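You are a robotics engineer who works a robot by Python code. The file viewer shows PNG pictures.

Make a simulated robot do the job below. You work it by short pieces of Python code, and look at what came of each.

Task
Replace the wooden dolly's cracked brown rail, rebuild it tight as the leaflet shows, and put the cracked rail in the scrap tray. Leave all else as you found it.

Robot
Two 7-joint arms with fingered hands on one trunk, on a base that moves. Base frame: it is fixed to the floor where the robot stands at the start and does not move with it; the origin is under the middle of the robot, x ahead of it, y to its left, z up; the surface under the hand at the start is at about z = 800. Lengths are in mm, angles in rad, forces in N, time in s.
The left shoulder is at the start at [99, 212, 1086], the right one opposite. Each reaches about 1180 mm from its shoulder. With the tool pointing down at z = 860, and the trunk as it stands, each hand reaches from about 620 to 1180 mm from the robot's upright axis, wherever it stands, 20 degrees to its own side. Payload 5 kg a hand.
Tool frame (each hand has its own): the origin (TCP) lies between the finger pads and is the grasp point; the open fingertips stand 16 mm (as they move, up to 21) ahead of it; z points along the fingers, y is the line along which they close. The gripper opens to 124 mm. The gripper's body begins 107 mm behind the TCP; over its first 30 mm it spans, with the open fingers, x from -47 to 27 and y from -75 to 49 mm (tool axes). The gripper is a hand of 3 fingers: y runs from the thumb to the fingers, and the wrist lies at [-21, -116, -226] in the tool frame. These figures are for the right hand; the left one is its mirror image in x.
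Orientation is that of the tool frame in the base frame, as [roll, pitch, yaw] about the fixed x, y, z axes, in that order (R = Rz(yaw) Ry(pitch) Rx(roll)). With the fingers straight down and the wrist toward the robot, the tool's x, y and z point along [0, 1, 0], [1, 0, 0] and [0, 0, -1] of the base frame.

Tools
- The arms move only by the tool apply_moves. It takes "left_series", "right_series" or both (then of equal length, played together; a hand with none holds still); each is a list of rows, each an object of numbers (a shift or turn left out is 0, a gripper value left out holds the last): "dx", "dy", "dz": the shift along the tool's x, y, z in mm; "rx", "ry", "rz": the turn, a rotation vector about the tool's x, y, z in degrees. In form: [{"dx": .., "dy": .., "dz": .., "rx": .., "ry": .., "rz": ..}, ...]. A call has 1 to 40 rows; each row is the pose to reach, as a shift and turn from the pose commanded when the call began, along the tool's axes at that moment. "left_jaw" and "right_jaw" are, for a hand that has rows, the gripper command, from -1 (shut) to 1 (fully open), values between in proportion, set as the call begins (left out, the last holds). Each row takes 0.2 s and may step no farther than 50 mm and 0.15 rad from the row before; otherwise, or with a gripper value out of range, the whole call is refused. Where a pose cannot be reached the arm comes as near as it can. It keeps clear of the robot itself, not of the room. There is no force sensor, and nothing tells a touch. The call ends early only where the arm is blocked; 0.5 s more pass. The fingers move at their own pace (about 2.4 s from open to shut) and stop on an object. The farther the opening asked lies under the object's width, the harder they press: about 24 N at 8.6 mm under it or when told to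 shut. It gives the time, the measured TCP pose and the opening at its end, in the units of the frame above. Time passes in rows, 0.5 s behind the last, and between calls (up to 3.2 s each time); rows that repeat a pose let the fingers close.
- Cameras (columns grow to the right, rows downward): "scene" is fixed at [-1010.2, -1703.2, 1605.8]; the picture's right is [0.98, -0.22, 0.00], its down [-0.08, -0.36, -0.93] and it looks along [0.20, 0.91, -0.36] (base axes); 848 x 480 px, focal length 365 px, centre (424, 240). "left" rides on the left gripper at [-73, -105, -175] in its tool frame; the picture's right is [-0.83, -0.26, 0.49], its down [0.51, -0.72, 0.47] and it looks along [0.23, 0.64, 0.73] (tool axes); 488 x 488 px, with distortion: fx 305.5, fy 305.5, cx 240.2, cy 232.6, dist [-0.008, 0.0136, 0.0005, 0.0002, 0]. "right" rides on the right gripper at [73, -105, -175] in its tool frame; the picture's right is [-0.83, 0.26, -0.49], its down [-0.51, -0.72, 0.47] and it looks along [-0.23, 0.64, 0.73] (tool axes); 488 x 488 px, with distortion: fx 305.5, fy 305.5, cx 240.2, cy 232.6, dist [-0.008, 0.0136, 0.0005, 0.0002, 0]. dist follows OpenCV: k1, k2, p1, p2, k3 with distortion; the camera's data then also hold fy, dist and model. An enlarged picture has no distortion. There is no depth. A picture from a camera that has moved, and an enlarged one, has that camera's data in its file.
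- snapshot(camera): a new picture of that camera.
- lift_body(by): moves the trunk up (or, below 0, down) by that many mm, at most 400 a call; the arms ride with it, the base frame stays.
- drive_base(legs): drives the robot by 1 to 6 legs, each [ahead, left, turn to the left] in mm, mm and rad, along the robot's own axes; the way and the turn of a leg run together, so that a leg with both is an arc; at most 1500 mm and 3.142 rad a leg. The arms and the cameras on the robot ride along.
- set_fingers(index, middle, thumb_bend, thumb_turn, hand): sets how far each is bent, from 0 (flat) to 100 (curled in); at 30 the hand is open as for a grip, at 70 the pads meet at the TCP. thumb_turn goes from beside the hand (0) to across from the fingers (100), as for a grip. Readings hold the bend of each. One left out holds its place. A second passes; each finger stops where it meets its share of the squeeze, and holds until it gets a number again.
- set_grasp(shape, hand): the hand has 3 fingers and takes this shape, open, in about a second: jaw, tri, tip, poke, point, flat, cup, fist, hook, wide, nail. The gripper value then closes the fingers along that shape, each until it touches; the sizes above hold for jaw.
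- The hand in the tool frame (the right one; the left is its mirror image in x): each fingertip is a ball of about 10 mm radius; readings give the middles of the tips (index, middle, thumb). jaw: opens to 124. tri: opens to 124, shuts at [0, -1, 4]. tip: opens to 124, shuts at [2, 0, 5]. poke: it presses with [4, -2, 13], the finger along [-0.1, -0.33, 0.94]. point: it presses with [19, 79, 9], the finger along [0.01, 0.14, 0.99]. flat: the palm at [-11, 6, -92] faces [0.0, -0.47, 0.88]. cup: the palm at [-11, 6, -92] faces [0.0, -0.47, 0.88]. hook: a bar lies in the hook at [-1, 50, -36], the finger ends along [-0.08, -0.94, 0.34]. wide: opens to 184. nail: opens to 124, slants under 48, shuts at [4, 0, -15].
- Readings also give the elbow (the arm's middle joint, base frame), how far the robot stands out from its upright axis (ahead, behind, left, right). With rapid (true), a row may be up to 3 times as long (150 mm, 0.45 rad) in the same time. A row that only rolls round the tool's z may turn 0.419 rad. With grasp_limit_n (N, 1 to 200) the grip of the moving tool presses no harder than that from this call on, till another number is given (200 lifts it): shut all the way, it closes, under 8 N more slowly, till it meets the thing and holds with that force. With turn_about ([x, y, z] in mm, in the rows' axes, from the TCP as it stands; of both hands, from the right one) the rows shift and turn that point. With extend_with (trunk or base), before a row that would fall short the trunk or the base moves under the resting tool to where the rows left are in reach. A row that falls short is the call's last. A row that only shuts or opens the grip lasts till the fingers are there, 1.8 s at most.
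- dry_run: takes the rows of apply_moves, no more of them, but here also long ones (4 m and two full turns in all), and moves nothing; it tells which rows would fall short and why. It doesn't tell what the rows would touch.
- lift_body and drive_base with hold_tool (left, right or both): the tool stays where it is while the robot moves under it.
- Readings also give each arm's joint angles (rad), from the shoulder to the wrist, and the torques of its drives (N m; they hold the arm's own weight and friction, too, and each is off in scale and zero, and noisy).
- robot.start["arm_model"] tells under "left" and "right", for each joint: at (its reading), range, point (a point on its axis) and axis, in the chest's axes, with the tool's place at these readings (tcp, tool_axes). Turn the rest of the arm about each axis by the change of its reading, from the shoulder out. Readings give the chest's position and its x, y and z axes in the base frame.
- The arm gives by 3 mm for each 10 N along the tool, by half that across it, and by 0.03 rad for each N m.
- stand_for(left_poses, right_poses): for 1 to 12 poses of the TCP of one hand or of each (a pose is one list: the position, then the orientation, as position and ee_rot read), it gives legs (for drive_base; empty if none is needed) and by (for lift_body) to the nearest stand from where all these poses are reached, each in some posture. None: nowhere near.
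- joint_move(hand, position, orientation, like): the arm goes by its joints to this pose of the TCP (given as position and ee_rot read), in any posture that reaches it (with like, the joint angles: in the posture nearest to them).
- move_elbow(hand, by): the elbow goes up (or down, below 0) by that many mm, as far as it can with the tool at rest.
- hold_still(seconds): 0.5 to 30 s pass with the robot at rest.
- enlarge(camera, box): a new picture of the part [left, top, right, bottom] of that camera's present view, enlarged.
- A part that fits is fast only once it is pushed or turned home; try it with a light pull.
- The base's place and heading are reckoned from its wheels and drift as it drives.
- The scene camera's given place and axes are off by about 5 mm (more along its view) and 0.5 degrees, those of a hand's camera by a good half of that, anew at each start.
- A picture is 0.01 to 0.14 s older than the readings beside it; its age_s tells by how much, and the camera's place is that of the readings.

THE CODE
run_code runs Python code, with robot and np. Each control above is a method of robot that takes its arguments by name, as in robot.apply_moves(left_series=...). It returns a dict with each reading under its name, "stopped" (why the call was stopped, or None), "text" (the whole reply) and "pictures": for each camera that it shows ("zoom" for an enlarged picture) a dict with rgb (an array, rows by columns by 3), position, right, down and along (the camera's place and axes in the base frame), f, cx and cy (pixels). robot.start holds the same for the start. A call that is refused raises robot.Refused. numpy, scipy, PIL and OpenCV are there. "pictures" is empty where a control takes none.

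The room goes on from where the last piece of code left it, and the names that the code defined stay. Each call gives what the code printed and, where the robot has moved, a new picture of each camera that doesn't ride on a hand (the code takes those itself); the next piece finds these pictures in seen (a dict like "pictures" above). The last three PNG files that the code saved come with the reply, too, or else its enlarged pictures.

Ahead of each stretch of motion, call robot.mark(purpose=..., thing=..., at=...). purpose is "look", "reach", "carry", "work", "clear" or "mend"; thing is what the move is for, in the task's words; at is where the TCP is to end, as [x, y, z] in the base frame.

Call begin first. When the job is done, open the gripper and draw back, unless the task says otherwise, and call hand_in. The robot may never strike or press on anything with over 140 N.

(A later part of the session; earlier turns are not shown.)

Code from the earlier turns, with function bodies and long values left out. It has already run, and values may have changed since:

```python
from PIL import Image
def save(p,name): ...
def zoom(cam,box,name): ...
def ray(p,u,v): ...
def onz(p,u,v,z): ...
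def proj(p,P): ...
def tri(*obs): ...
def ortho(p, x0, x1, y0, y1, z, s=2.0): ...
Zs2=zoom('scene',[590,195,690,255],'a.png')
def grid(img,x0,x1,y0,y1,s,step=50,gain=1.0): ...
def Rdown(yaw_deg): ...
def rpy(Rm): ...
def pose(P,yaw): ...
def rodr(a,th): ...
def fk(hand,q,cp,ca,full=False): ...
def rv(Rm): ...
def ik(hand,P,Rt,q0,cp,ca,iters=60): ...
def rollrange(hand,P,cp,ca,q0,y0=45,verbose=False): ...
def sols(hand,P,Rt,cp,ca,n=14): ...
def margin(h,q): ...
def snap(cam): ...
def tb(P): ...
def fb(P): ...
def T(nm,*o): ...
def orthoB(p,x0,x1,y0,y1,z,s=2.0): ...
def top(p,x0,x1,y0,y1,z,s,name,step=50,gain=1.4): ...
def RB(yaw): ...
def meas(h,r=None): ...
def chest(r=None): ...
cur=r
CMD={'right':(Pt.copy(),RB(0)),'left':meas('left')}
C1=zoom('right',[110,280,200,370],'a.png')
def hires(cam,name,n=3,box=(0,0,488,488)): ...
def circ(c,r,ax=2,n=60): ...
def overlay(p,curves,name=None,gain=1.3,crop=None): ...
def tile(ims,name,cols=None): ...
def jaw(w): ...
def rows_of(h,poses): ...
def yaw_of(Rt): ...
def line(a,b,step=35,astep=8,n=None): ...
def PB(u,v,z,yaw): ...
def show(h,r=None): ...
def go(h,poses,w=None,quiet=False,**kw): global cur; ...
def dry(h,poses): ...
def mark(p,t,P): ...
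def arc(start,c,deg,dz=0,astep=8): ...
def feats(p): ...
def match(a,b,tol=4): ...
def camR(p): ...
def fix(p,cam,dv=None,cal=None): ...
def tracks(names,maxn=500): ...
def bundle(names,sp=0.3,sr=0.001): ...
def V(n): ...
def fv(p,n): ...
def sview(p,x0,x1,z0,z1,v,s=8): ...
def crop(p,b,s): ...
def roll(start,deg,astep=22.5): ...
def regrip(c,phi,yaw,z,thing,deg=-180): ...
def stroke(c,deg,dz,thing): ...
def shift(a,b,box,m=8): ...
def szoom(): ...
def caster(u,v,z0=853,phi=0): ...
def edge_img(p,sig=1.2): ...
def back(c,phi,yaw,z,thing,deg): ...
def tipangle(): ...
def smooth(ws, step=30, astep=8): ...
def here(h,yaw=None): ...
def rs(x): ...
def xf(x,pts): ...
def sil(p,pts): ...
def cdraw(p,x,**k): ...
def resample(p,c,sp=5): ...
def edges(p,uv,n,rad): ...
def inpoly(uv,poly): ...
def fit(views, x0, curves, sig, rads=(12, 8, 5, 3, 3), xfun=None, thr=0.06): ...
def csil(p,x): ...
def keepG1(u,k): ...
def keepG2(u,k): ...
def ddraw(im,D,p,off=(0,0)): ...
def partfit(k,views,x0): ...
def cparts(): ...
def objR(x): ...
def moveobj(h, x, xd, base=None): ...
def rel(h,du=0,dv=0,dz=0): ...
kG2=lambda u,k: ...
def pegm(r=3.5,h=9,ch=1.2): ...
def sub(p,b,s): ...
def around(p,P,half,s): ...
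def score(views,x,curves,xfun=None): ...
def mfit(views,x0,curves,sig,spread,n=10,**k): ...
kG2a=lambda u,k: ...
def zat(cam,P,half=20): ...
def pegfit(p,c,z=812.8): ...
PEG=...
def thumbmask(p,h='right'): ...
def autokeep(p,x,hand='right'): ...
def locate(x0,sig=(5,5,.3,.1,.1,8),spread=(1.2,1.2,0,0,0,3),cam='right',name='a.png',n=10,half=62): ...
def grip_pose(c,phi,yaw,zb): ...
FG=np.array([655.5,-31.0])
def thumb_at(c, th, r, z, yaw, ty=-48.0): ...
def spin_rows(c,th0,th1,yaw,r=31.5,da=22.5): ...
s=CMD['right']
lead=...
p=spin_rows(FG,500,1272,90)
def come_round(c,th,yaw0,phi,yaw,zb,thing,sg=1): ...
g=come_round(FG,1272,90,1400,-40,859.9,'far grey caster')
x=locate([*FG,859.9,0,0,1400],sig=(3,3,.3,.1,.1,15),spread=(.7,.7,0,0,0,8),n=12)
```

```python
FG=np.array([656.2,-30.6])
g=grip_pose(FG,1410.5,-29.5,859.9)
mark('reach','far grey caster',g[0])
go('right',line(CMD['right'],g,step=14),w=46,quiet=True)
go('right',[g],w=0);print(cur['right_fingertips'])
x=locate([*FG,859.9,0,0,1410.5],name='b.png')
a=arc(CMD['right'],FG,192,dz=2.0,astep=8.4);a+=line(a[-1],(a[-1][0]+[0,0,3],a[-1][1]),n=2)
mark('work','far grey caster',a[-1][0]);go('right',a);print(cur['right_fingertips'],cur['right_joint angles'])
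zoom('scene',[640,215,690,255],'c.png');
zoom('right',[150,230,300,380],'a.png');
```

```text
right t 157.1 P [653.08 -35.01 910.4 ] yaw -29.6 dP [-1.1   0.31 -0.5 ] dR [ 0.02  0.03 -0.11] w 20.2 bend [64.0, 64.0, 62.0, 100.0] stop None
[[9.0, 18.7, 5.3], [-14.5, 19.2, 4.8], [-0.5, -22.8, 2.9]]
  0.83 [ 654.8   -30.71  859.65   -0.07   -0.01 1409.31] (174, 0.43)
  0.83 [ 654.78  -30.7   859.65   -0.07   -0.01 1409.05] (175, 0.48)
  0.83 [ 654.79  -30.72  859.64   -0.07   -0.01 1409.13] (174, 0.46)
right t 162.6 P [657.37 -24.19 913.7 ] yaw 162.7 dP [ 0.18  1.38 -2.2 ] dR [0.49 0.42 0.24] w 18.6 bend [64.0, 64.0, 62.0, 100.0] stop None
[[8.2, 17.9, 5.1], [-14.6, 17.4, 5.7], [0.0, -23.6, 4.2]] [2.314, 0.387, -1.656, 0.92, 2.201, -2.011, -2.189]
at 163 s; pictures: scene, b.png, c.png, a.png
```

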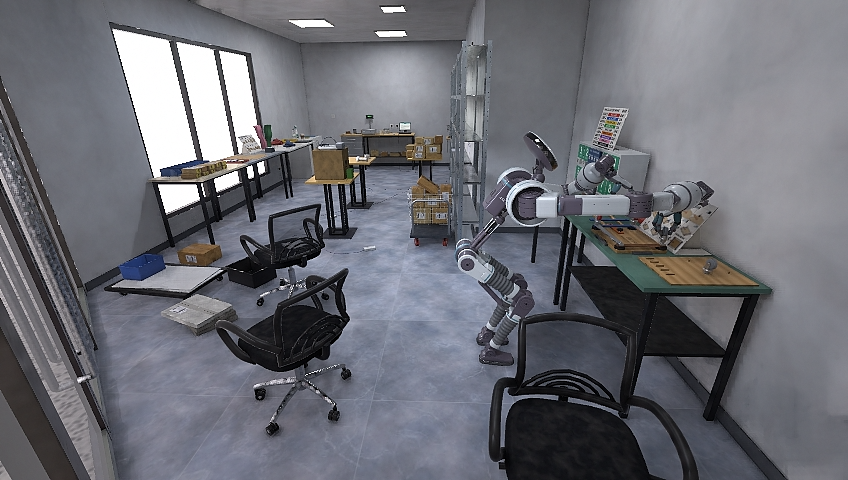

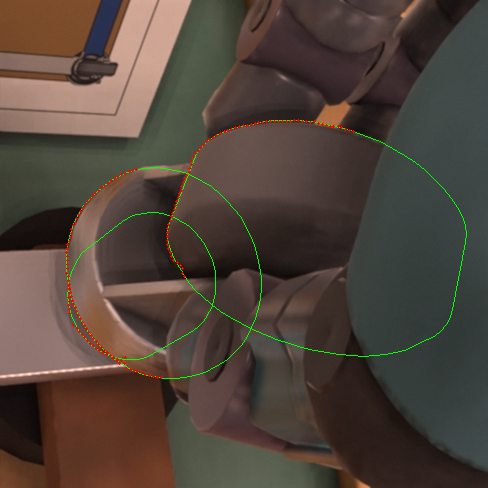

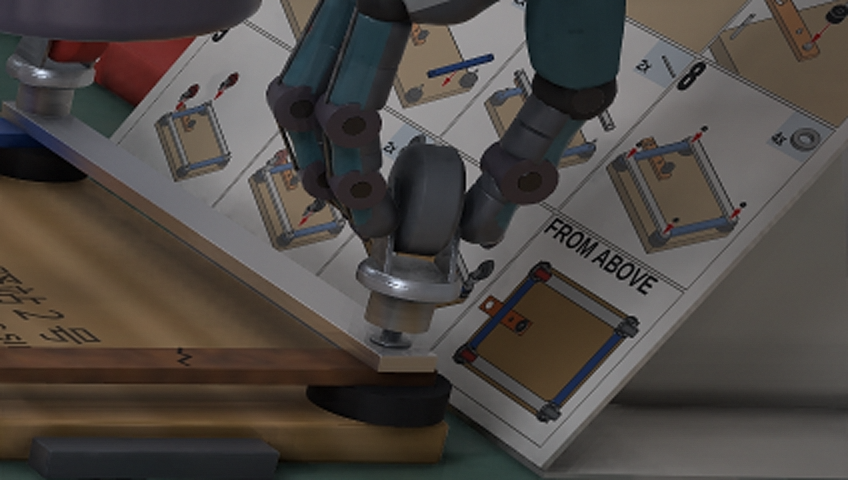

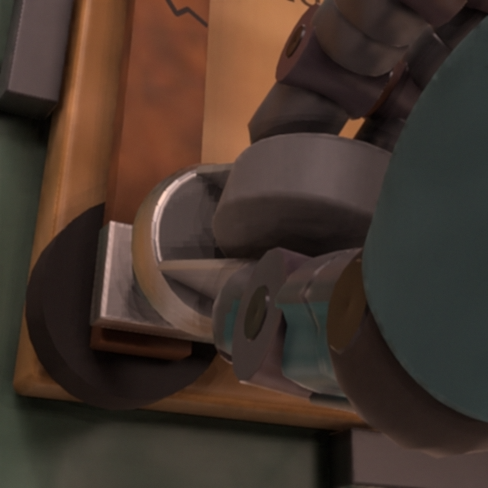

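```python
s=here('right',162)
up=line(CMD['right'],PB(s[0],s[1],s[2]+12,s[3]-4),step=6)
t=PEG['fr']
p=up+smooth([(s[0],s[1],s[2]+12,s[3]-4),(s[0],s[1]-5,s[2]+45,s[3]-25),(665,-160,985,80),(t[0]-15,t[1]+10,985,10),(t[0]-1,t[1]-6,945,0),(t[0]-1,t[1]-6,908,0)],astep=8.4)
print(len(p));mark('carry','far grey caster',p[-1][0])
go('right',p);print(cur['right_fingertips'])
def held(x0,sbox=None,name='a.png',n=12,spread=(1.5,1.5,1.5,2,2,3)):
    p=zat('right',np.array(x0[:3])+objR(x0)@[0,-3,30],62);vs=[(p,autokeep(p,x0))]
    if sbox:
        q=zat('scene',np.array(x0[:3])+[0,0,25],14);vs.append((q,autokeep(q,x0)))
    x,D=mfit(vs,x0,csil,[6,6,6,6,6,8],np.array(spread),n=n,rads=(10,6,4,3),thr=0.04)
    ims=[ddraw(cdraw(v,x),D,v) for v,_ in vs]
    if name: tile(ims,name)
    return x,p
x,ph=held([t[0],t[1],908-54,0,0,0],True)
zoom('scene',[600,215,690,266],'c.png');
```

```text
23
right t 167.6 P [ 824.02 -305.92  908.  ] yaw 0.2 dP [1.72 0.68 0.  ] dR [-0.    0.02  0.18] w 18.6 bend [65.0, 64.0, 62.0, 100.0] stop None
[[8.2, 17.9, 5.1], [-14.6, 17.4, 5.7], [-0.3, -22.4, 4.1]]
  0.80 [ 823.36 -300.25  856.77   -0.38   -0.68    0.13] (346, 0.47)
  0.79 [ 823.22 -300.1   856.77   -0.18   -0.49   -0.03] (345, 0.5)
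  0.79 [ 823.18 -300.03  856.76   -0.07   -0.41   -0.17] (346, 0.48)
at 168 s; pictures: scene, a.png, c.png
```

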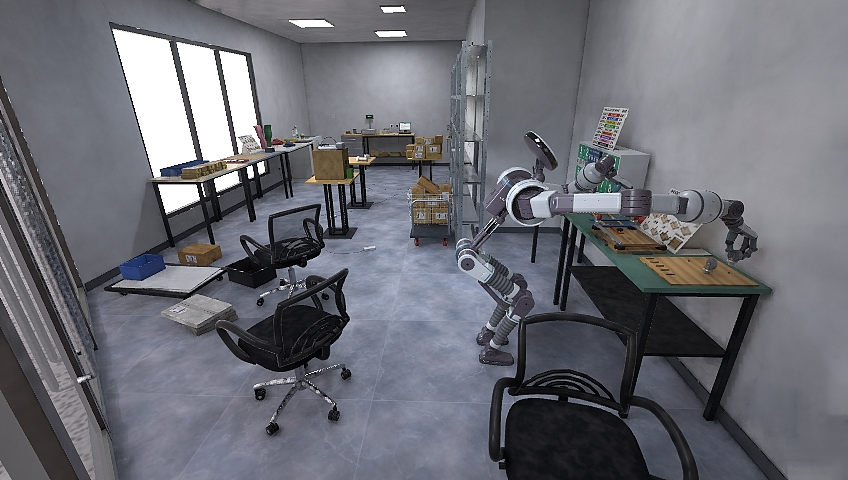

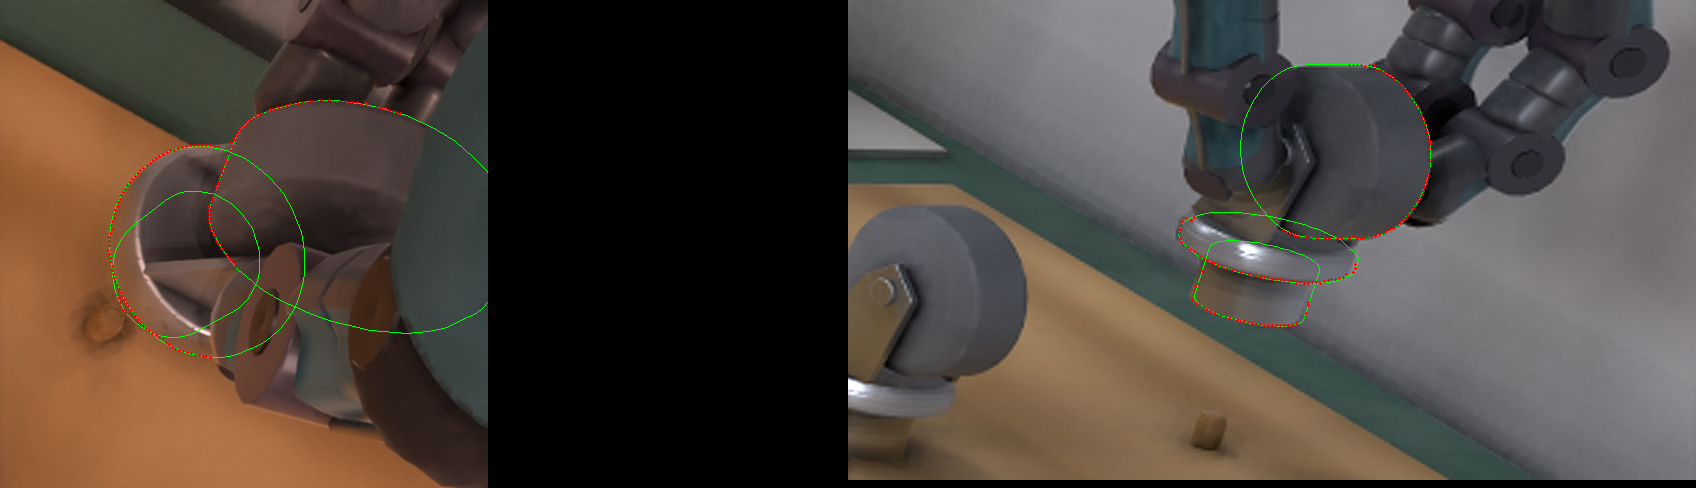

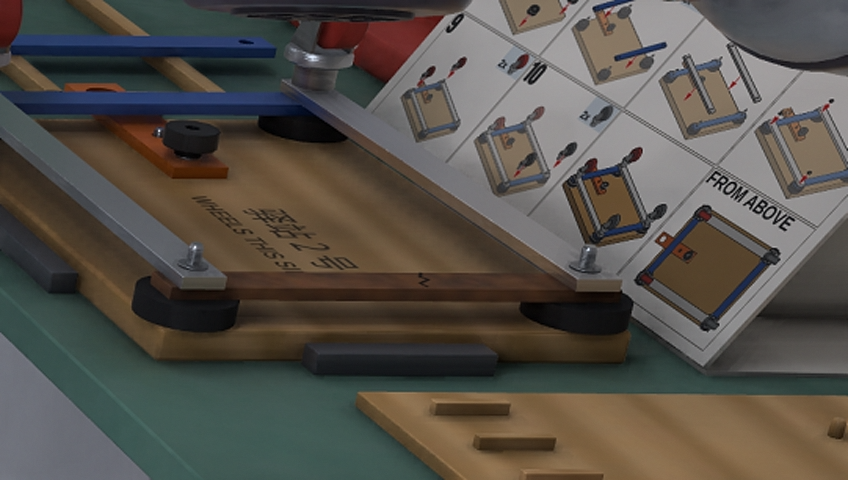

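```python
def peg_in(p,c):
    q=around(p,[*c,817],50,3);xx,im=pegfit(q,c);return xx,im
pp,im=peg_in(ph,PEG['fr']);im.save('b.png');print(pp)
def lower_on(x,pp,zb,thing,slow=3):
    a=moveobj('right',x,[pp[0],pp[1],zb+22,0,0,x[5]]);b=moveobj('right',x,[pp[0],pp[1],zb+10,0,0,x[5]]);c=moveobj('right',x,[pp[0],pp[1],zb+3.5,0,0,x[5]])
    mark('carry',thing,c[0]);go('right',line(CMD['right'],a,step=10)+line(a,b,step=5)+line(b,c,step=slow))
    return tb(meas('right')[0]-CMD['right'][0])[2]
if np.linalg.norm(pp-PEG['fr'])<1.6:
    dz=lower_on(x,(pp+PEG['fr'])/2,813,'far grey caster')
    save(zat('scene',[*PEG['fr'],835],14),'a.png')
```

```text
0.65 [ 823.59 -301.09] (87, 0.68)
  0.60 [ 823.59 -301.03] (88, 0.72)
  0.56 [ 821.79 -301.17] (86, 0.74)
[ 823.59 -301.09]
right t 169.8 P [ 822.64 -306.92  868.4 ] yaw 0.1 dP [-0.35  0.62  0.71] dR [-0.03 -0.18  0.13] w 18.6 bend [65.0, 64.0, 62.0, 100.0] stop None
at 170 s; pictures: scene, b.png, a.png
```

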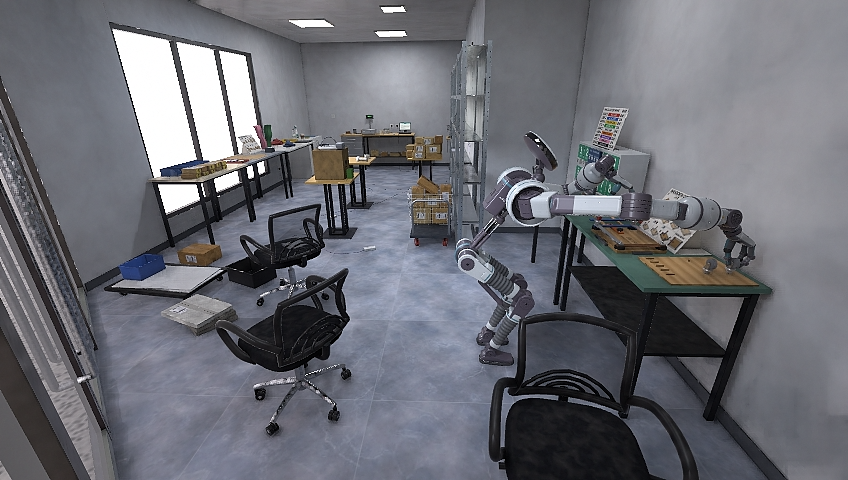

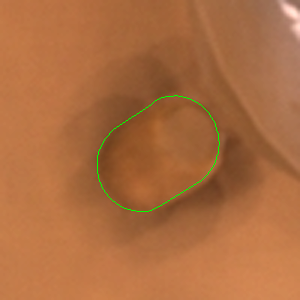

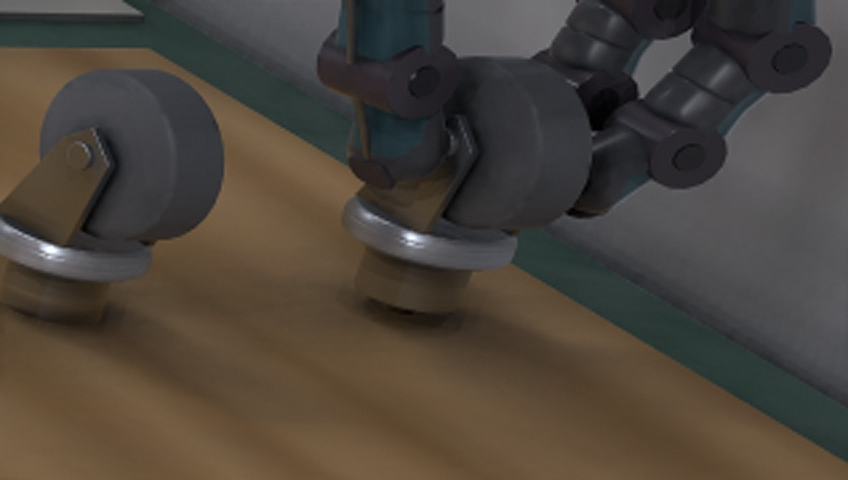

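```python
Image.fromarray(V('R4')['rgb'][:700,700:1700]).save('a.png')
Zb=fix(zoom('scene',[555,125,685,235],'b.png'),'scene')
top(V('L2'),380,800,200,660,826,2,'c.png')
print('brown end near',tb(onz(fv(C1,'R2'),205,356,846)),tb(onz(fv(C1,'R2'),89,310,846)))
```

```text
brown end near [420.   -42.74 846.  ] [418.6  -17.83 846.  ]
at 170 s; pictures: a.png, b.png, c.png
```

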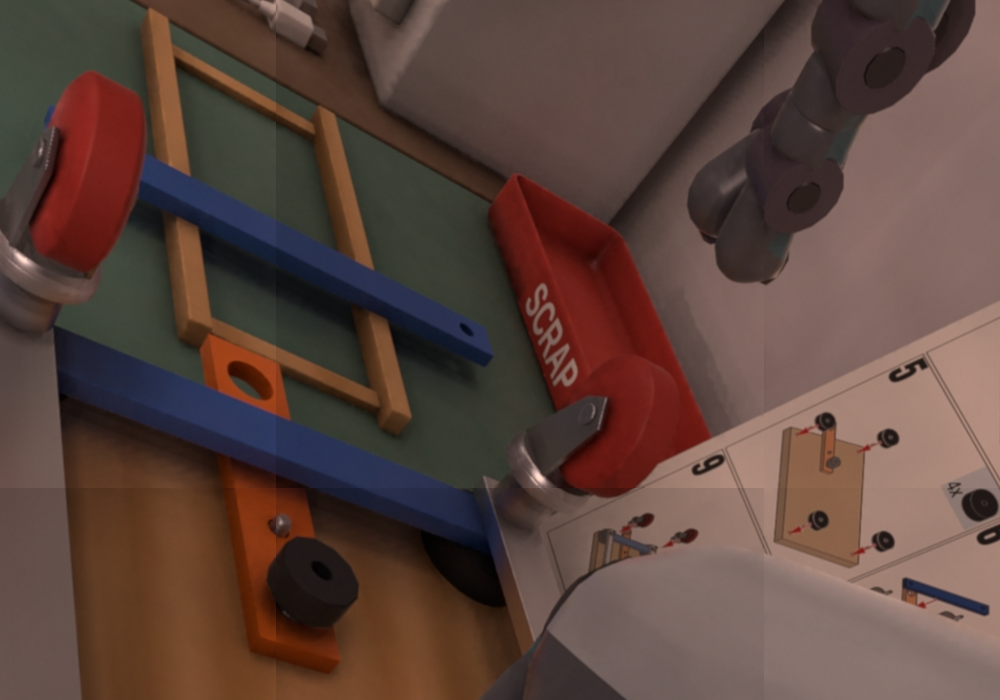

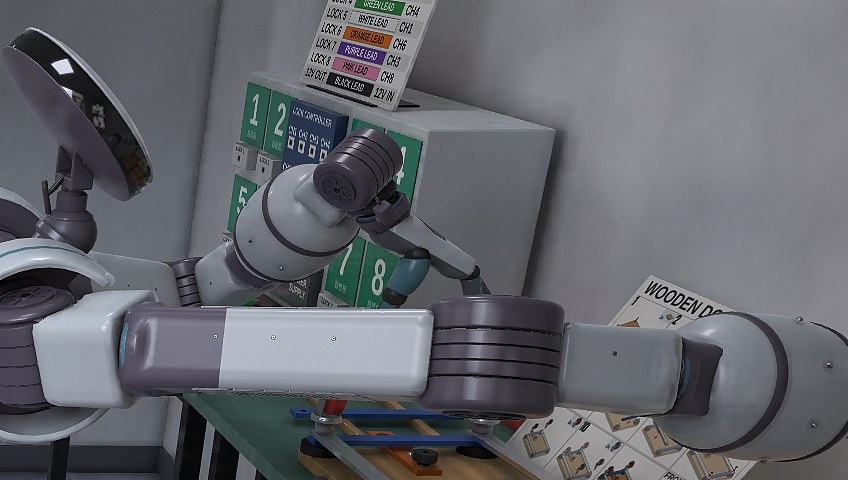

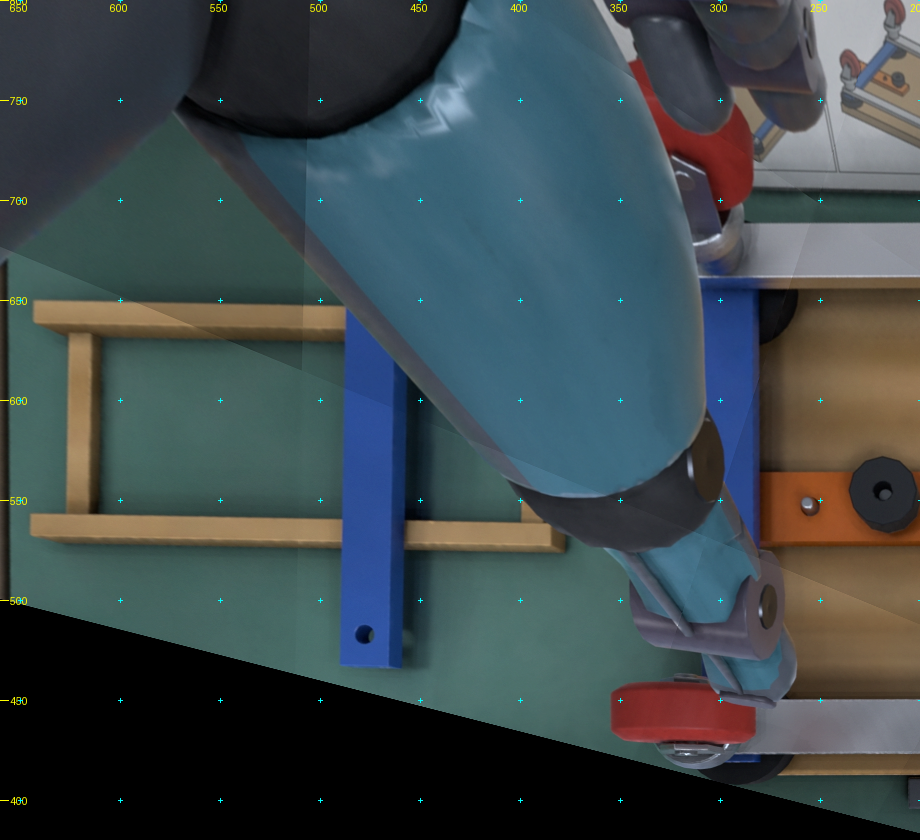

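```python
R4=V('R4')
print('locker corner',tb(onz(R4,1083,107,802)),tb(onz(R4,1310,222,802)))
ZS=fix(Zs2,'scene')
T('tray rim near-left',(R4,1190,207),(ZS,305,124))
T('tray rim left 2',(R4,1217,176),(ZS,313,118))
T('tray rim far-left',(R4,1318,230),(ZS,415,119))
o,d=ray(Zb,429,131);o=tb(o);d=tb(d);print('locker top',o+d*(tb(onz(R4,1083,107,802))[1]-o[1])/d[1])
T('spare far hole',(R4,1167,329),(ZS,313,196))
T('spare near hole',(V('L2'),568,1845),(ZS,40,194))
print(tb(onz(V('L2'),568,1845,826)))
for k,c in [('FR',(656,289)),('NR',(436,289))]:
    pass
tile([overlay(around(R4,[656,289,890],130,2),[sil(R4,xf([656,289,855,0,0,0],c)) for c in cparts()]),overlay(around(R4,[436,289,890],130,2),[sil(R4,xf([436,289,855,0,0,0],c)) for c in cparts()]),overlay(around(R4,[545,215,835],65,4),[])],'a.png')
```

```text
locker corner [721.34 747.39 802.  ] [940.37 777.16 802.  ]
tray rim near-left [713.99 547.34 858.27] [2.6, 2.6]
tray rim left 2 [769.55 641.41 840.43] [3.4, 3.4]
tray rim far-left [862.73 653.42 837.79] [4.4, 4.4]
locker top [ 712.58  747.39 1202.81]
spare far hole [709.42 492.61 816.02] [3.4, 3.4]
spare near hole [482.71 490.   814.09] [1.2, 1.2]
[481.22 478.05 826.  ]
at 170 s; pictures: a.png
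```

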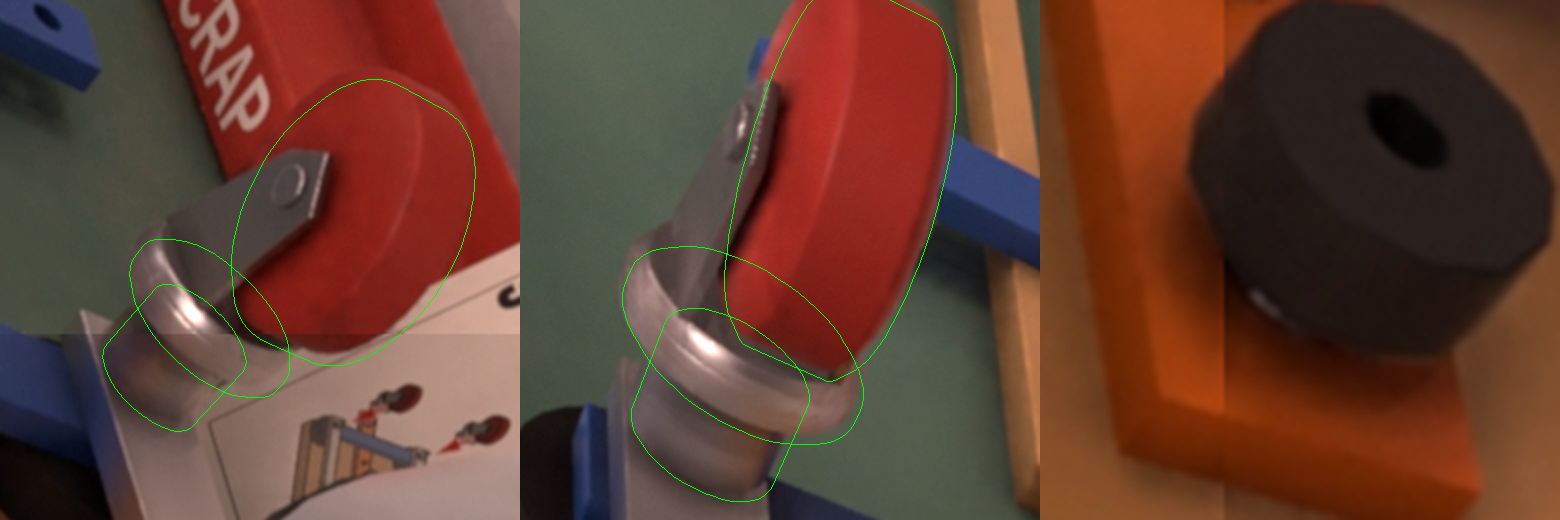

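```python
def go2(pl,pr,wl=None,wr=None,**kw):
    global cur
    n=max(len(pl),len(pr));pl=pl+[pl[-1]]*(n-len(pl));pr=pr+[pr[-1]]*(n-len(pr));assert n<=40
    a=dict(left_series=rows_of('left',pl),right_series=rows_of('right',pr))
    if wl is not None:a['left_jaw']=jaw(wl)
    if wr is not None:a['right_jaw']=jaw(wr)
    r=robot.apply_moves(**a,**kw);cur=r;CMD['left']=pl[-1];CMD['right']=pr[-1];show('left');show('right')
    if r['stopped']:print(r['text'])
a=rel('right',0,0,-4.2);go('right',[a])
FR=np.array([656.3,290.5]);NR=np.array([436.,290.5])
s=here('right',0);g=grip_pose(FR,0,0,855);gv=tb(g[0])
mark('clear','far grey caster',rel('right',0,0,70)[0])
go('right',[a,a]+line(a,PB(s[0],s[1],s[2]+55,0),step=18),w=50)
show('left')
CMD['left']=PB(511.3,214.3,1009.3,0)
pl=smooth([here('left',0),(480,560,1010,-70)],step=30)
pr=smooth([here('right',0),(s[0]-10,s[1]+5,965,0),(690,-170,985,0),(650,60,990,0),(gv[0],gv[1]-10,990,0),(gv[0],gv[1],958,0)],step=35)
print(len(pl),len(pr));dry('left',pl);dry('right',pr+line(pr[-1],g)+arc(g,FR,90))
```

```text
right t 170.3 P [ 823.89 -307.71  863.9 ] yaw 0.1 dP [ 0.91 -0.18  0.41] dR [ 0.08 -0.18  0.12] w 18.6 bend [65.0, 64.0, 62.0, 100.0] stop None
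right t 173.3 P [ 824.58 -306.8   919.4 ] yaw 0.2 dP [1.59 0.73 0.91] dR [0.06 0.21 0.18] w 48.7 bend [54.0, 54.0, 55.0, 100.0] stop None
left t 173.3 P [ 510.98  213.22 1008.1 ] yaw -0.1 dP [-0.34 -1.03 -1.4 ] dR [0. 0. 0.] w 123.5 bend [30.0, 30.0, 30.0, 97.0] stop None
12 20
every row is in reach
left fingertips at the last pose, as now bent (base frame): [[608.0, 340.0, 1005.0], [633.0, 342.0, 1004.0], [605.0, 483.0, 1007.0]]
right hand would fall short: row 21, 22, 23, 24, 25, 26, 27, 28, 29, 30, 31, 32, 33, 34 (row 21: the arm would meet the other arm; short by 23.0 mm and 0.0 rad; another posture of the arm reaches the last pose; with extend_with the robot looks for a place from which the rows are in reach)
right fingertips at the last pose, as now bent (base frame): [[715.0, 140.0, 901.0], [738.0, 134.0, 901.0], [705.0, 70.0, 903.0]]
at 173 s; pictures: scene
```

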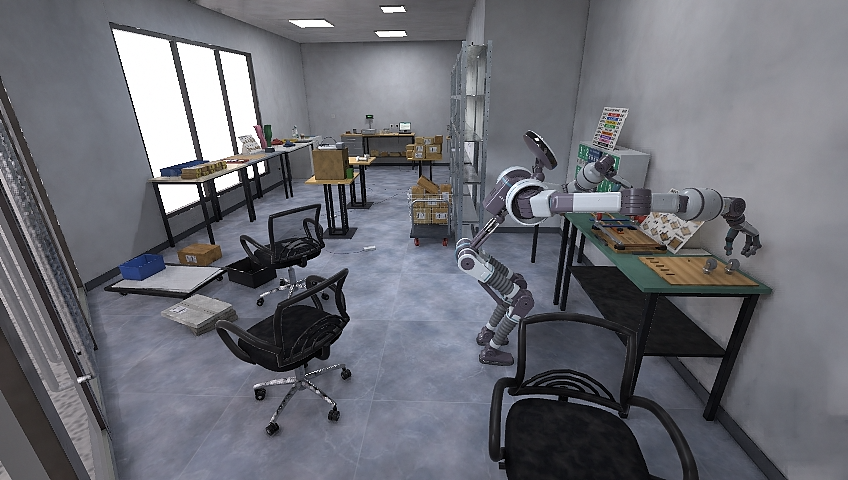

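```python
def dry2(pl,pr):
    n=max(len(pl),len(pr));pl=pl+[pl[-1]]*(n-len(pl));pr=pr+[pr[-1]]*(n-len(pr))
    r=robot.dry_run(left_series=rows_of('left',pl),right_series=rows_of('right',pr));print(r['text'][:500]);return 'every row is in reach' in r['text']
if dry2(pl,pr+line(pr[-1],g)+arc(g,FR,90)):
    mark('reach','far red caster',g[0])
    go2(pl,pr,wl=50,wr=54)
    print(tb(cur['left_elbow']),tb(cur['right_elbow']),cur['left_joint angles'],cur['right_joint angles'])
    x=locate([*FR,855,0,0,0])
    H=hires('left','L3',4);Image.fromarray(H['rgb']).resize((976,976)).save('b.png')
    H=hires('right','R7',4);Image.fromarray(H['rgb']).resize((976,976)).save('c.png')
```

```text
every row is in reach
left fingertips at the last pose, as now bent (base frame): [[608.0, 340.0, 1005.0], [633.0, 342.0, 1004.0], [605.0, 483.0, 1007.0]]
right fingertips at the last pose, as now bent (base frame): [[715.0, 140.0, 901.0], [738.0, 134.0, 901.0], [705.0, 70.0, 903.0]]
left t 178.4 P [ 482.04  558.79 1007.2 ] yaw -70.2 dP [ 2.04 -1.21 -2.8 ] dR [-0.03  0.17 -0.23] w 49.6 bend [54.0, 54.0, 54.0, 100.0] stop None
right t 178.4 P [656.49 284.91 956.2 ] yaw 0.1 dP [-0.01 -0.29 -1.8 ] dR [-0.06 -0.03  0.13] w 52.4 bend [53.0, 53.0, 53.0, 100.0] stop None
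[  95.24  780.79 1012.3 ] [ 372.05 -139.98 1239.7 ] [1.627, 1.216, -0.515, 1.728, 1.913, -1.63, -0.709] [2.546, 0.192, -1.829, 1.517, 1.279, -1.251, 1.408]
  0.90 [654.66 289.59 854.87  -0.01  -0.03  -1.07] (176, 0.4)
  0.90 [654.69 289.6  854.89  -0.01  -0.02  -1.23] (176, 0.34)
  0.90 [654.69 289.58 854.87  -0.01  -0.02  -1.09] (176, 0.35)
at 178 s; pictures: scene, a.png, b.png, c.png
```

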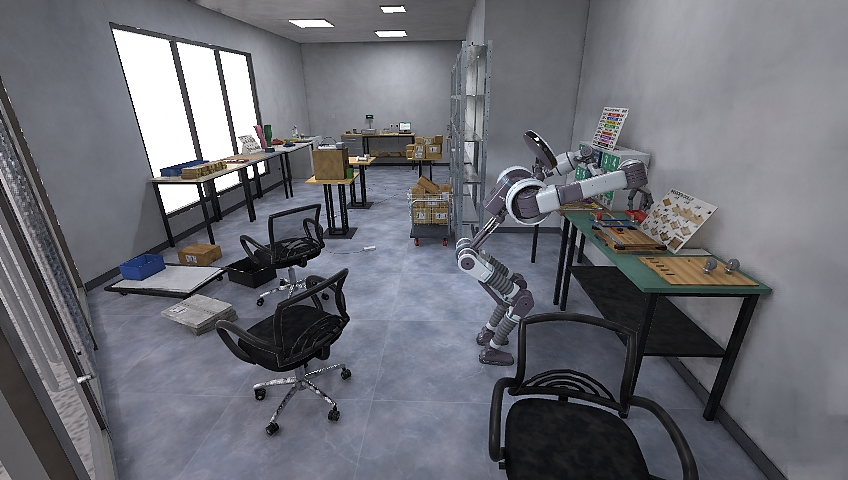

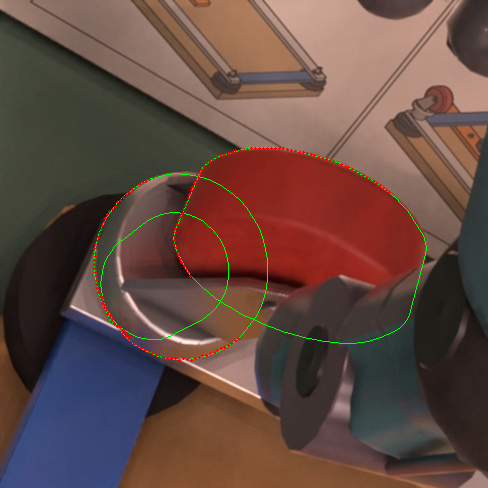

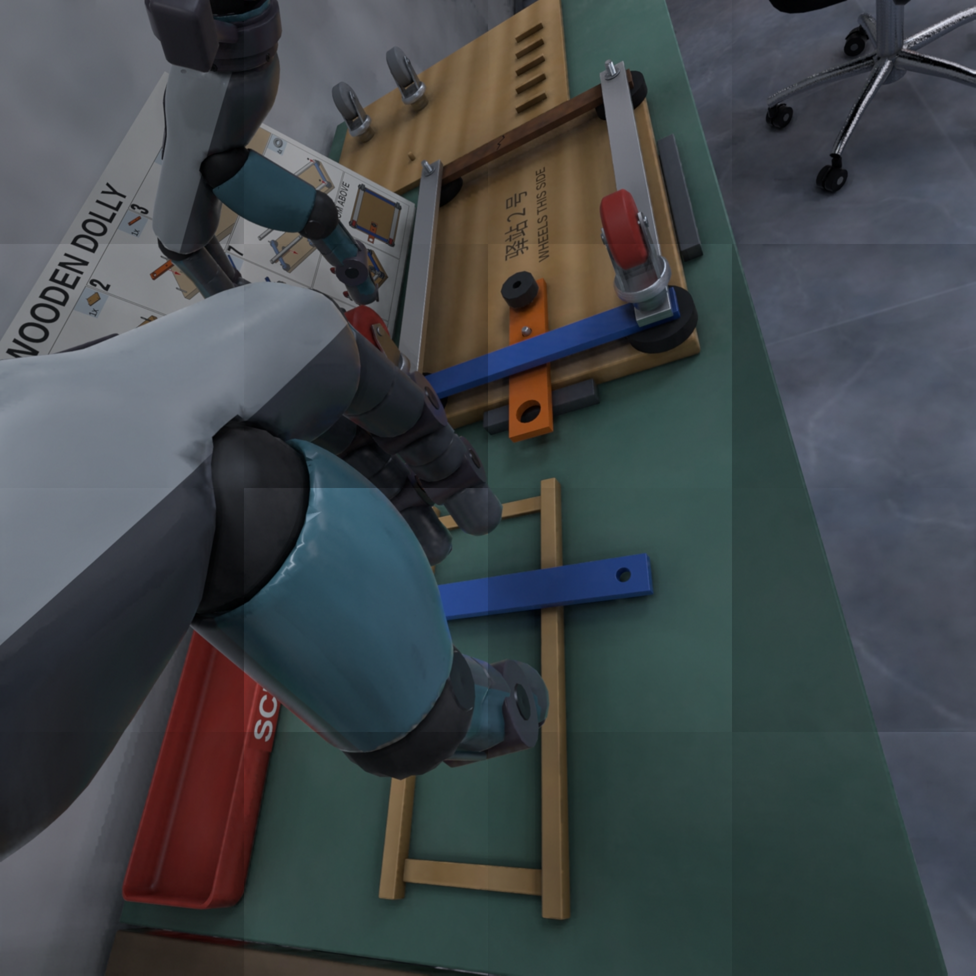

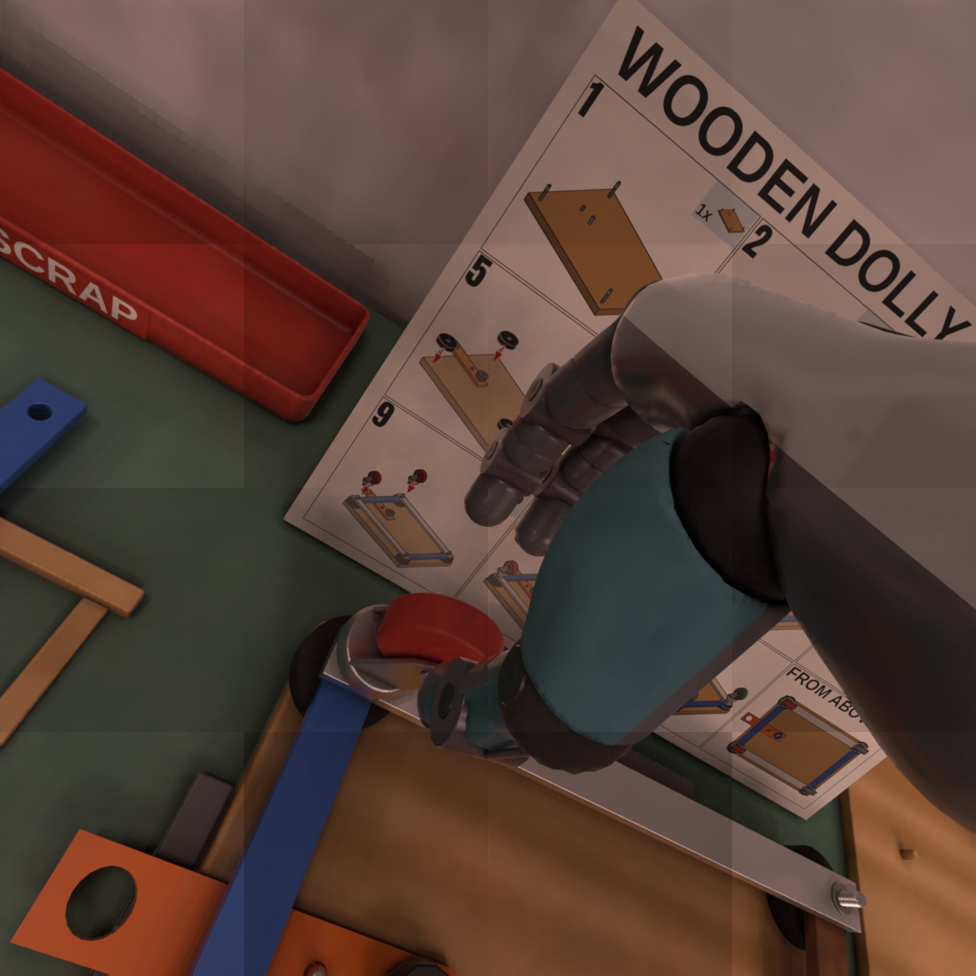

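```python
FR=np.array([655.2,289.9])
def grip_at(c,phi,yaw,zb,thing):
    g=grip_pose(c,phi,yaw,zb);mark('reach',thing,g[0])
    go('right',line(CMD['right'],g,step=14),w=46,quiet=True)
    go('right',[g],w=0);print('tipangle %.1f'%tipangle(),cur['right_fingertips'])
    return 17<cur['right_gripper_width']<31
def spin_up(c,th1,thing):
    s=CMD['right']
    lead=[s,s]+[thumb_at(c,-84,48,908,90),thumb_at(c,-80,42,915,90),thumb_at(c,-68,35,920,90),thumb_at(c,-50,31.5,920,90)]
    p=lead+spin_rows(c,-50,th1,90);mark('work',thing,p[-1][0]);go('right',p,w=76)
assert grip_at(FR,0,0,855,'far red caster')
stroke(FR,90,0.3,'far red caster')
x=locate([*FR,855.3,0,0,88],name='b.png')
if abs(x[5]-88)<12 and not cur['stopped']:
    spin_up(FR,412,'far red caster')
    save(zat('scene',[*FR,880],14),'c.png')
```

```text
right t 182.1 P [654.34 286.71 905.3 ] yaw 0.1 dP [-1.06  2.11 -0.7 ] dR [ 0.06 -0.15  0.13] w 21.1 bend [64.0, 64.0, 61.0, 100.0] stop None
tipangle -3.3 [[8.5, 17.7, 5.1], [-15.5, 19.1, 5.3], [0.3, -23.1, 3.4]]
right t 184.7 P [658.5  291.17 906.8 ] yaw 89.8 dP [-2.    1.07  0.5 ] dR [ 0.15 -0.23 -0.21] w 18.4 bend [65.0, 65.0, 63.0, 100.0] stop None
  0.87 [656.33 290.29 855.29  -0.05  -0.05  80.85] (147, 0.27)
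  0.87 [656.33 290.31 855.31  -0.05  -0.05  80.71] (144, 0.35)
  0.87 [656.34 290.14 855.28  -0.03  -0.04  80.98] (149, 0.28)
right t 192.2 P [673.38 362.76 924.6 ] yaw 90.1 dP [-1.22  0.64 -0.77] dR [-0.09 -0.11  0.14] w 76.3 bend [46.0, 46.0, 44.0, 100.0] stop None
at 192 s; pictures: scene, b.png, c.png
```

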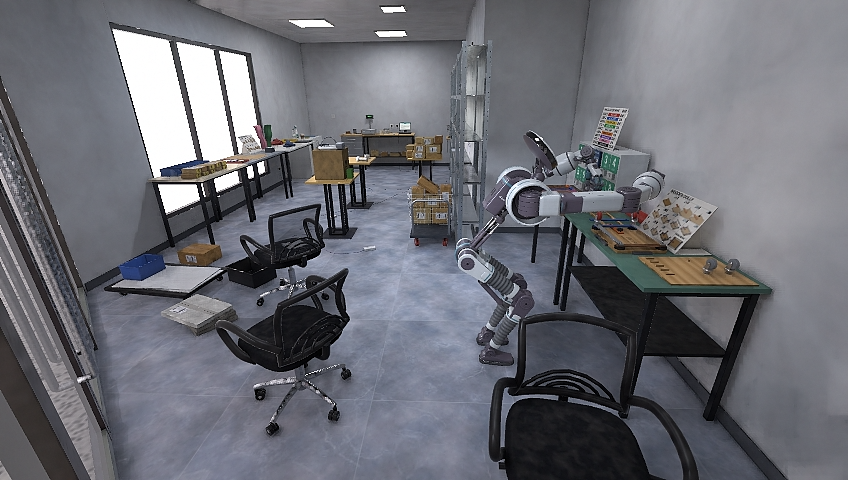

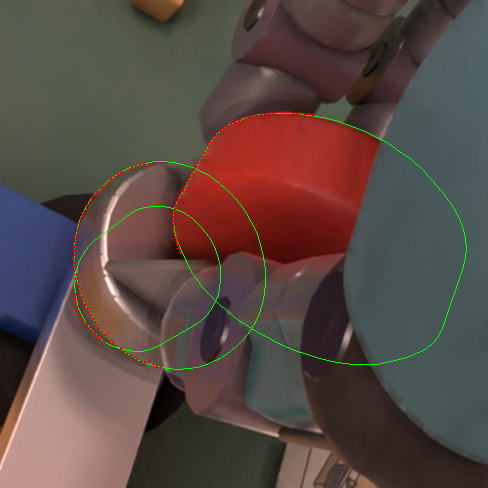

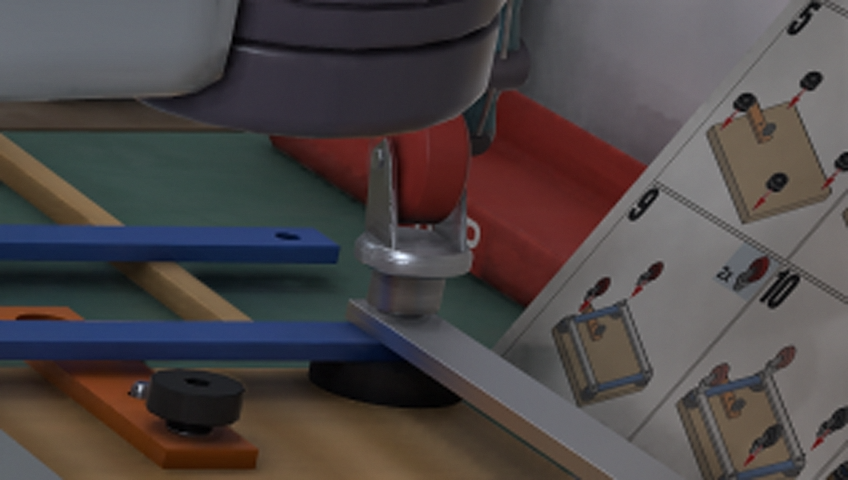

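```python
NR=np.array([435.7,290.])
def hop(c0,th,yaw0,gv,yaw,zt,zend,sg=1,w=54):
    s=here('right',yaw0);b=tb(thumb_at(c0,th-sg*8,32,s[2]+10,yaw0)[0])
    return smooth([s,(b[0],b[1],s[2]+14,yaw0),(b[0],b[1],zt,yaw0),(gv[0],gv[1],zt,yaw),(gv[0],gv[1],zend,yaw)],step=30,astep=8.4)
g=grip_pose(NR,0,0,855);gv=tb(g[0])
p=hop(FR,412,90,gv,0,975,956)
dry('right',p+line(p[-1],g)+arc(g,NR,90))
mark('reach','near red caster',g[0]);go('right',p,w=54)
x=locate([*NR,855,0,0,0])
print(cur['right_joint angles'],tb(cur['right_elbow']))
q=zat('left',[*FR,885],40);cdraw(q,[*FR,856.9,0,0,545],name='b.png');
```

```text
every row is in reach
right fingertips at the last pose, as now bent (base frame): [[507.0, 211.0, 901.0], [530.0, 204.0, 902.0], [490.0, 118.0, 902.0]]
right t 195.4 P [434.81 283.66 956.3 ] yaw 0.2 dP [-1.09 -1.04  0.3 ] dR [ 0.06 -0.26  0.18] w 55.5 bend [53.0, 53.0, 52.0, 100.0] stop None
  0.91 [436.08 288.79 854.89  -0.01  -0.05  -0.61] (169, 0.33)
  0.91 [436.09 289.06 854.92   0.    -0.04  -0.65] (171, 0.38)
  0.90 [436.07 288.99 854.94  -0.    -0.03  -0.6 ] (172, 0.42)
[2.655, 0.251, -1.763, 2.063, 1.283, -1.45, 1.845] [ 350.8  -167.59 1283.  ]
at 195 s; pictures: scene, a.png, b.png
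```

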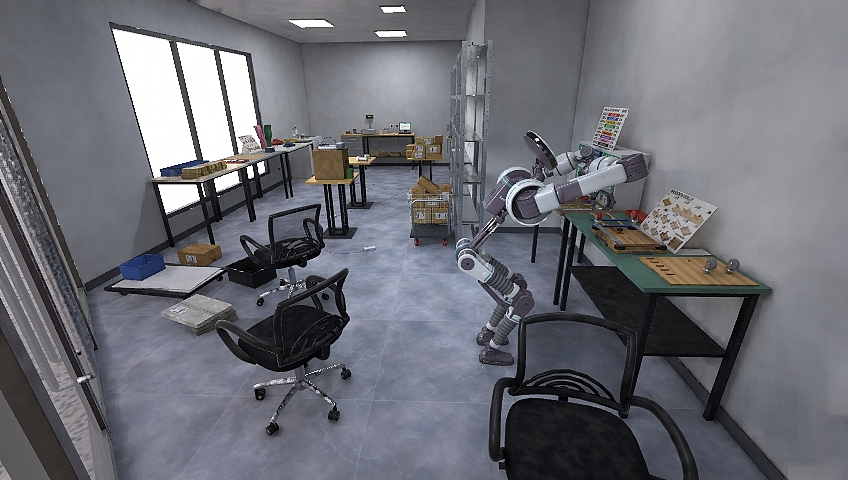

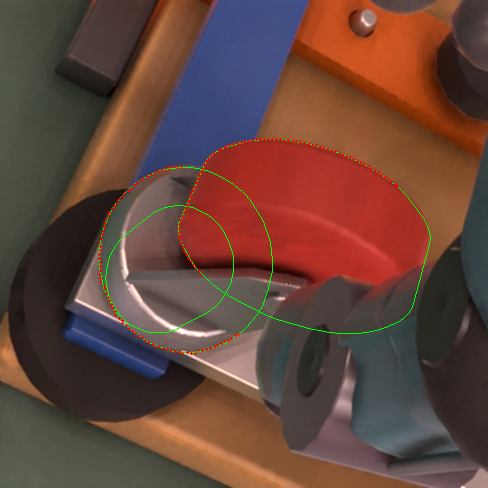

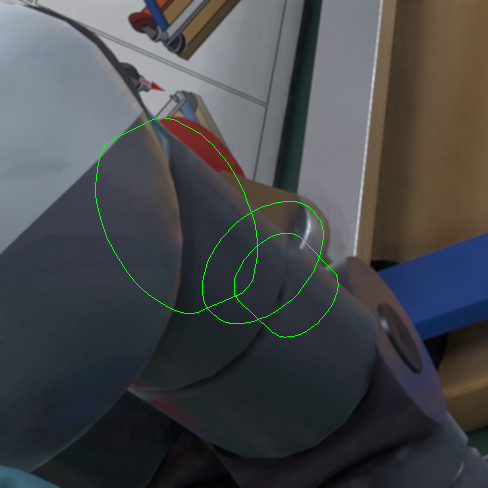

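```python
NR=np.array([436.,289.4])
assert grip_at(NR,0,0,855,'near red caster')
stroke(NR,90,0.3,'near red caster')
x=locate([*NR,855.3,0,0,86],name='b.png')
if abs(x[5]-86)<12 and not cur['stopped']:
    spin_up(NR,412,'near red caster')
q=zat('scene',[*PEG['fr'],835],14)
def onv(p,u,v,vv):
    o,d=ray(p,u,v);o=tb(o);d=tb(d);return o+d*(vv-o[1])/d[1]
for nm,uv,vv in [('distal knuckle',(688,157),-333),('mid knuckle',(790,58),-334),('mid knuckle edge',(832,52),-330),('thumb joint',(420,82),-320)]:
    print(nm,onv(q,*uv,vv)-[822.64,-306.92,868.4])
save(zat('scene',[546,290,870],26),'c.png')
save(zat('left',[546,290,870],110),'a.png')
```

```text
right t 198.3 P [437.26 284.55 906.7 ] yaw 0.2 dP [1.06 0.45 0.7 ] dR [-0.06 -0.15  0.18] w 25.2 bend [64.0, 63.0, 60.0, 100.0] stop None
tipangle -2.4 [[7.7, 19.1, 5.0], [-15.0, 20.1, 5.4], [0.1, -26.9, 4.5]]
right t 201.0 P [437.5  290.11 907.1 ] yaw 90.0 dP [-3.8   0.51  0.8 ] dR [ 0.55 -0.23 -0.03] w 20.9 bend [66.0, 65.0, 62.0, 100.0] stop None
  0.87 [434.86 289.11 855.11  -0.    -0.08  79.06] (166, 0.35)
  0.87 [434.78 289.08 855.11   0.01  -0.08  79.66] (167, 0.41)
  0.87 [434.79 289.12 855.12   0.    -0.07  79.69] (166, 0.45)
right t 208.5 P [457.06 362.37 924.6 ] yaw 89.9 dP [ 1.67  0.74 -0.77] dR [-0.03  0.   -0.09] w 74.6 bend [45.0, 46.0, 47.0, 100.0] stop None
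distal knuckle [ 37.79 -26.08   9.61]
mid knuckle [ 54.96 -27.08  41.21]
mid knuckle edge [ 69.15 -23.08  41.47]
thumb joint [-30.76 -13.08  25.96]
at 208 s; pictures: scene, b.png, c.png, a.png
```

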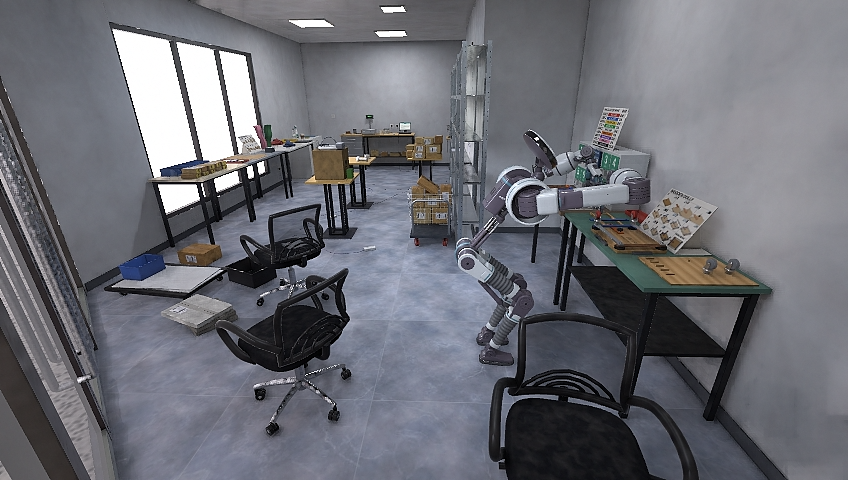

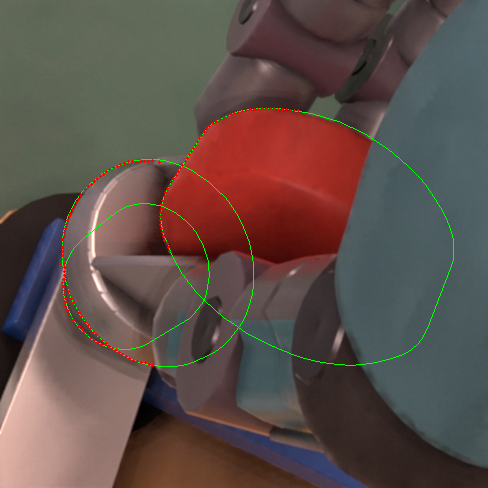

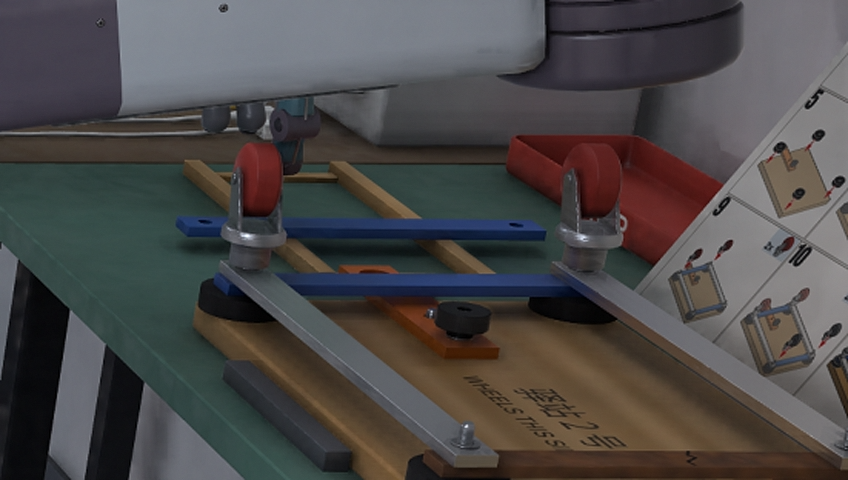

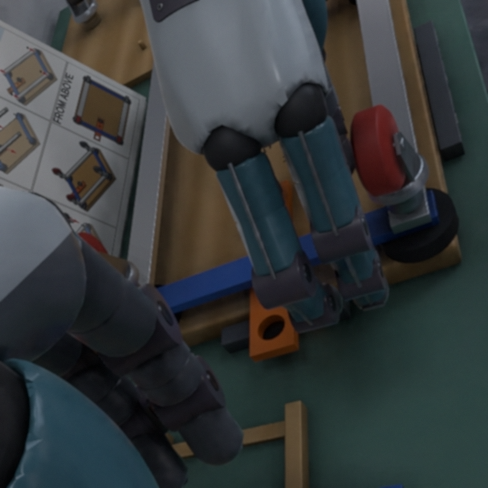

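```python
s=here('right',90);b=tb(thumb_at(NR,412-8,32,s[2]+10,90)[0])
p=smooth([s,(b[0],b[1],s[2]+14,90),(b[0],b[1],975,90),(440,170,975,35),(435.5,70,945,5),(435.5,60,895,0)],step=30,astep=8.4)
dry('right',p)
mark('reach','near silver rail',fb([435.5,60,853.5]));go('right',p,w=48)
H=hires('right','R8',4);Image.fromarray(H['rgb']).resize((976,976)).save('c.png')
H=hires('left','L4',4)
save(zat('left',[436,-30,855],30),'a.png');save(zat('left',[656,-30,855],30),'b.png')
```

```text
every row is in reach
right fingertips at the last pose, as now bent (base frame): [[484.0, -62.0, 890.0], [478.0, -86.0, 890.0], [389.0, -46.0, 892.0]]
right t 211.6 P [435.35  60.75 895.9 ] yaw 0.0 dP [-0.15  0.75  0.9 ] dR [ 0.29 -0.03  0.01] w 47.4 bend [55.0, 55.0, 54.0, 100.0] stop None
at 212 s; pictures: scene, c.png, a.png, b.png
```

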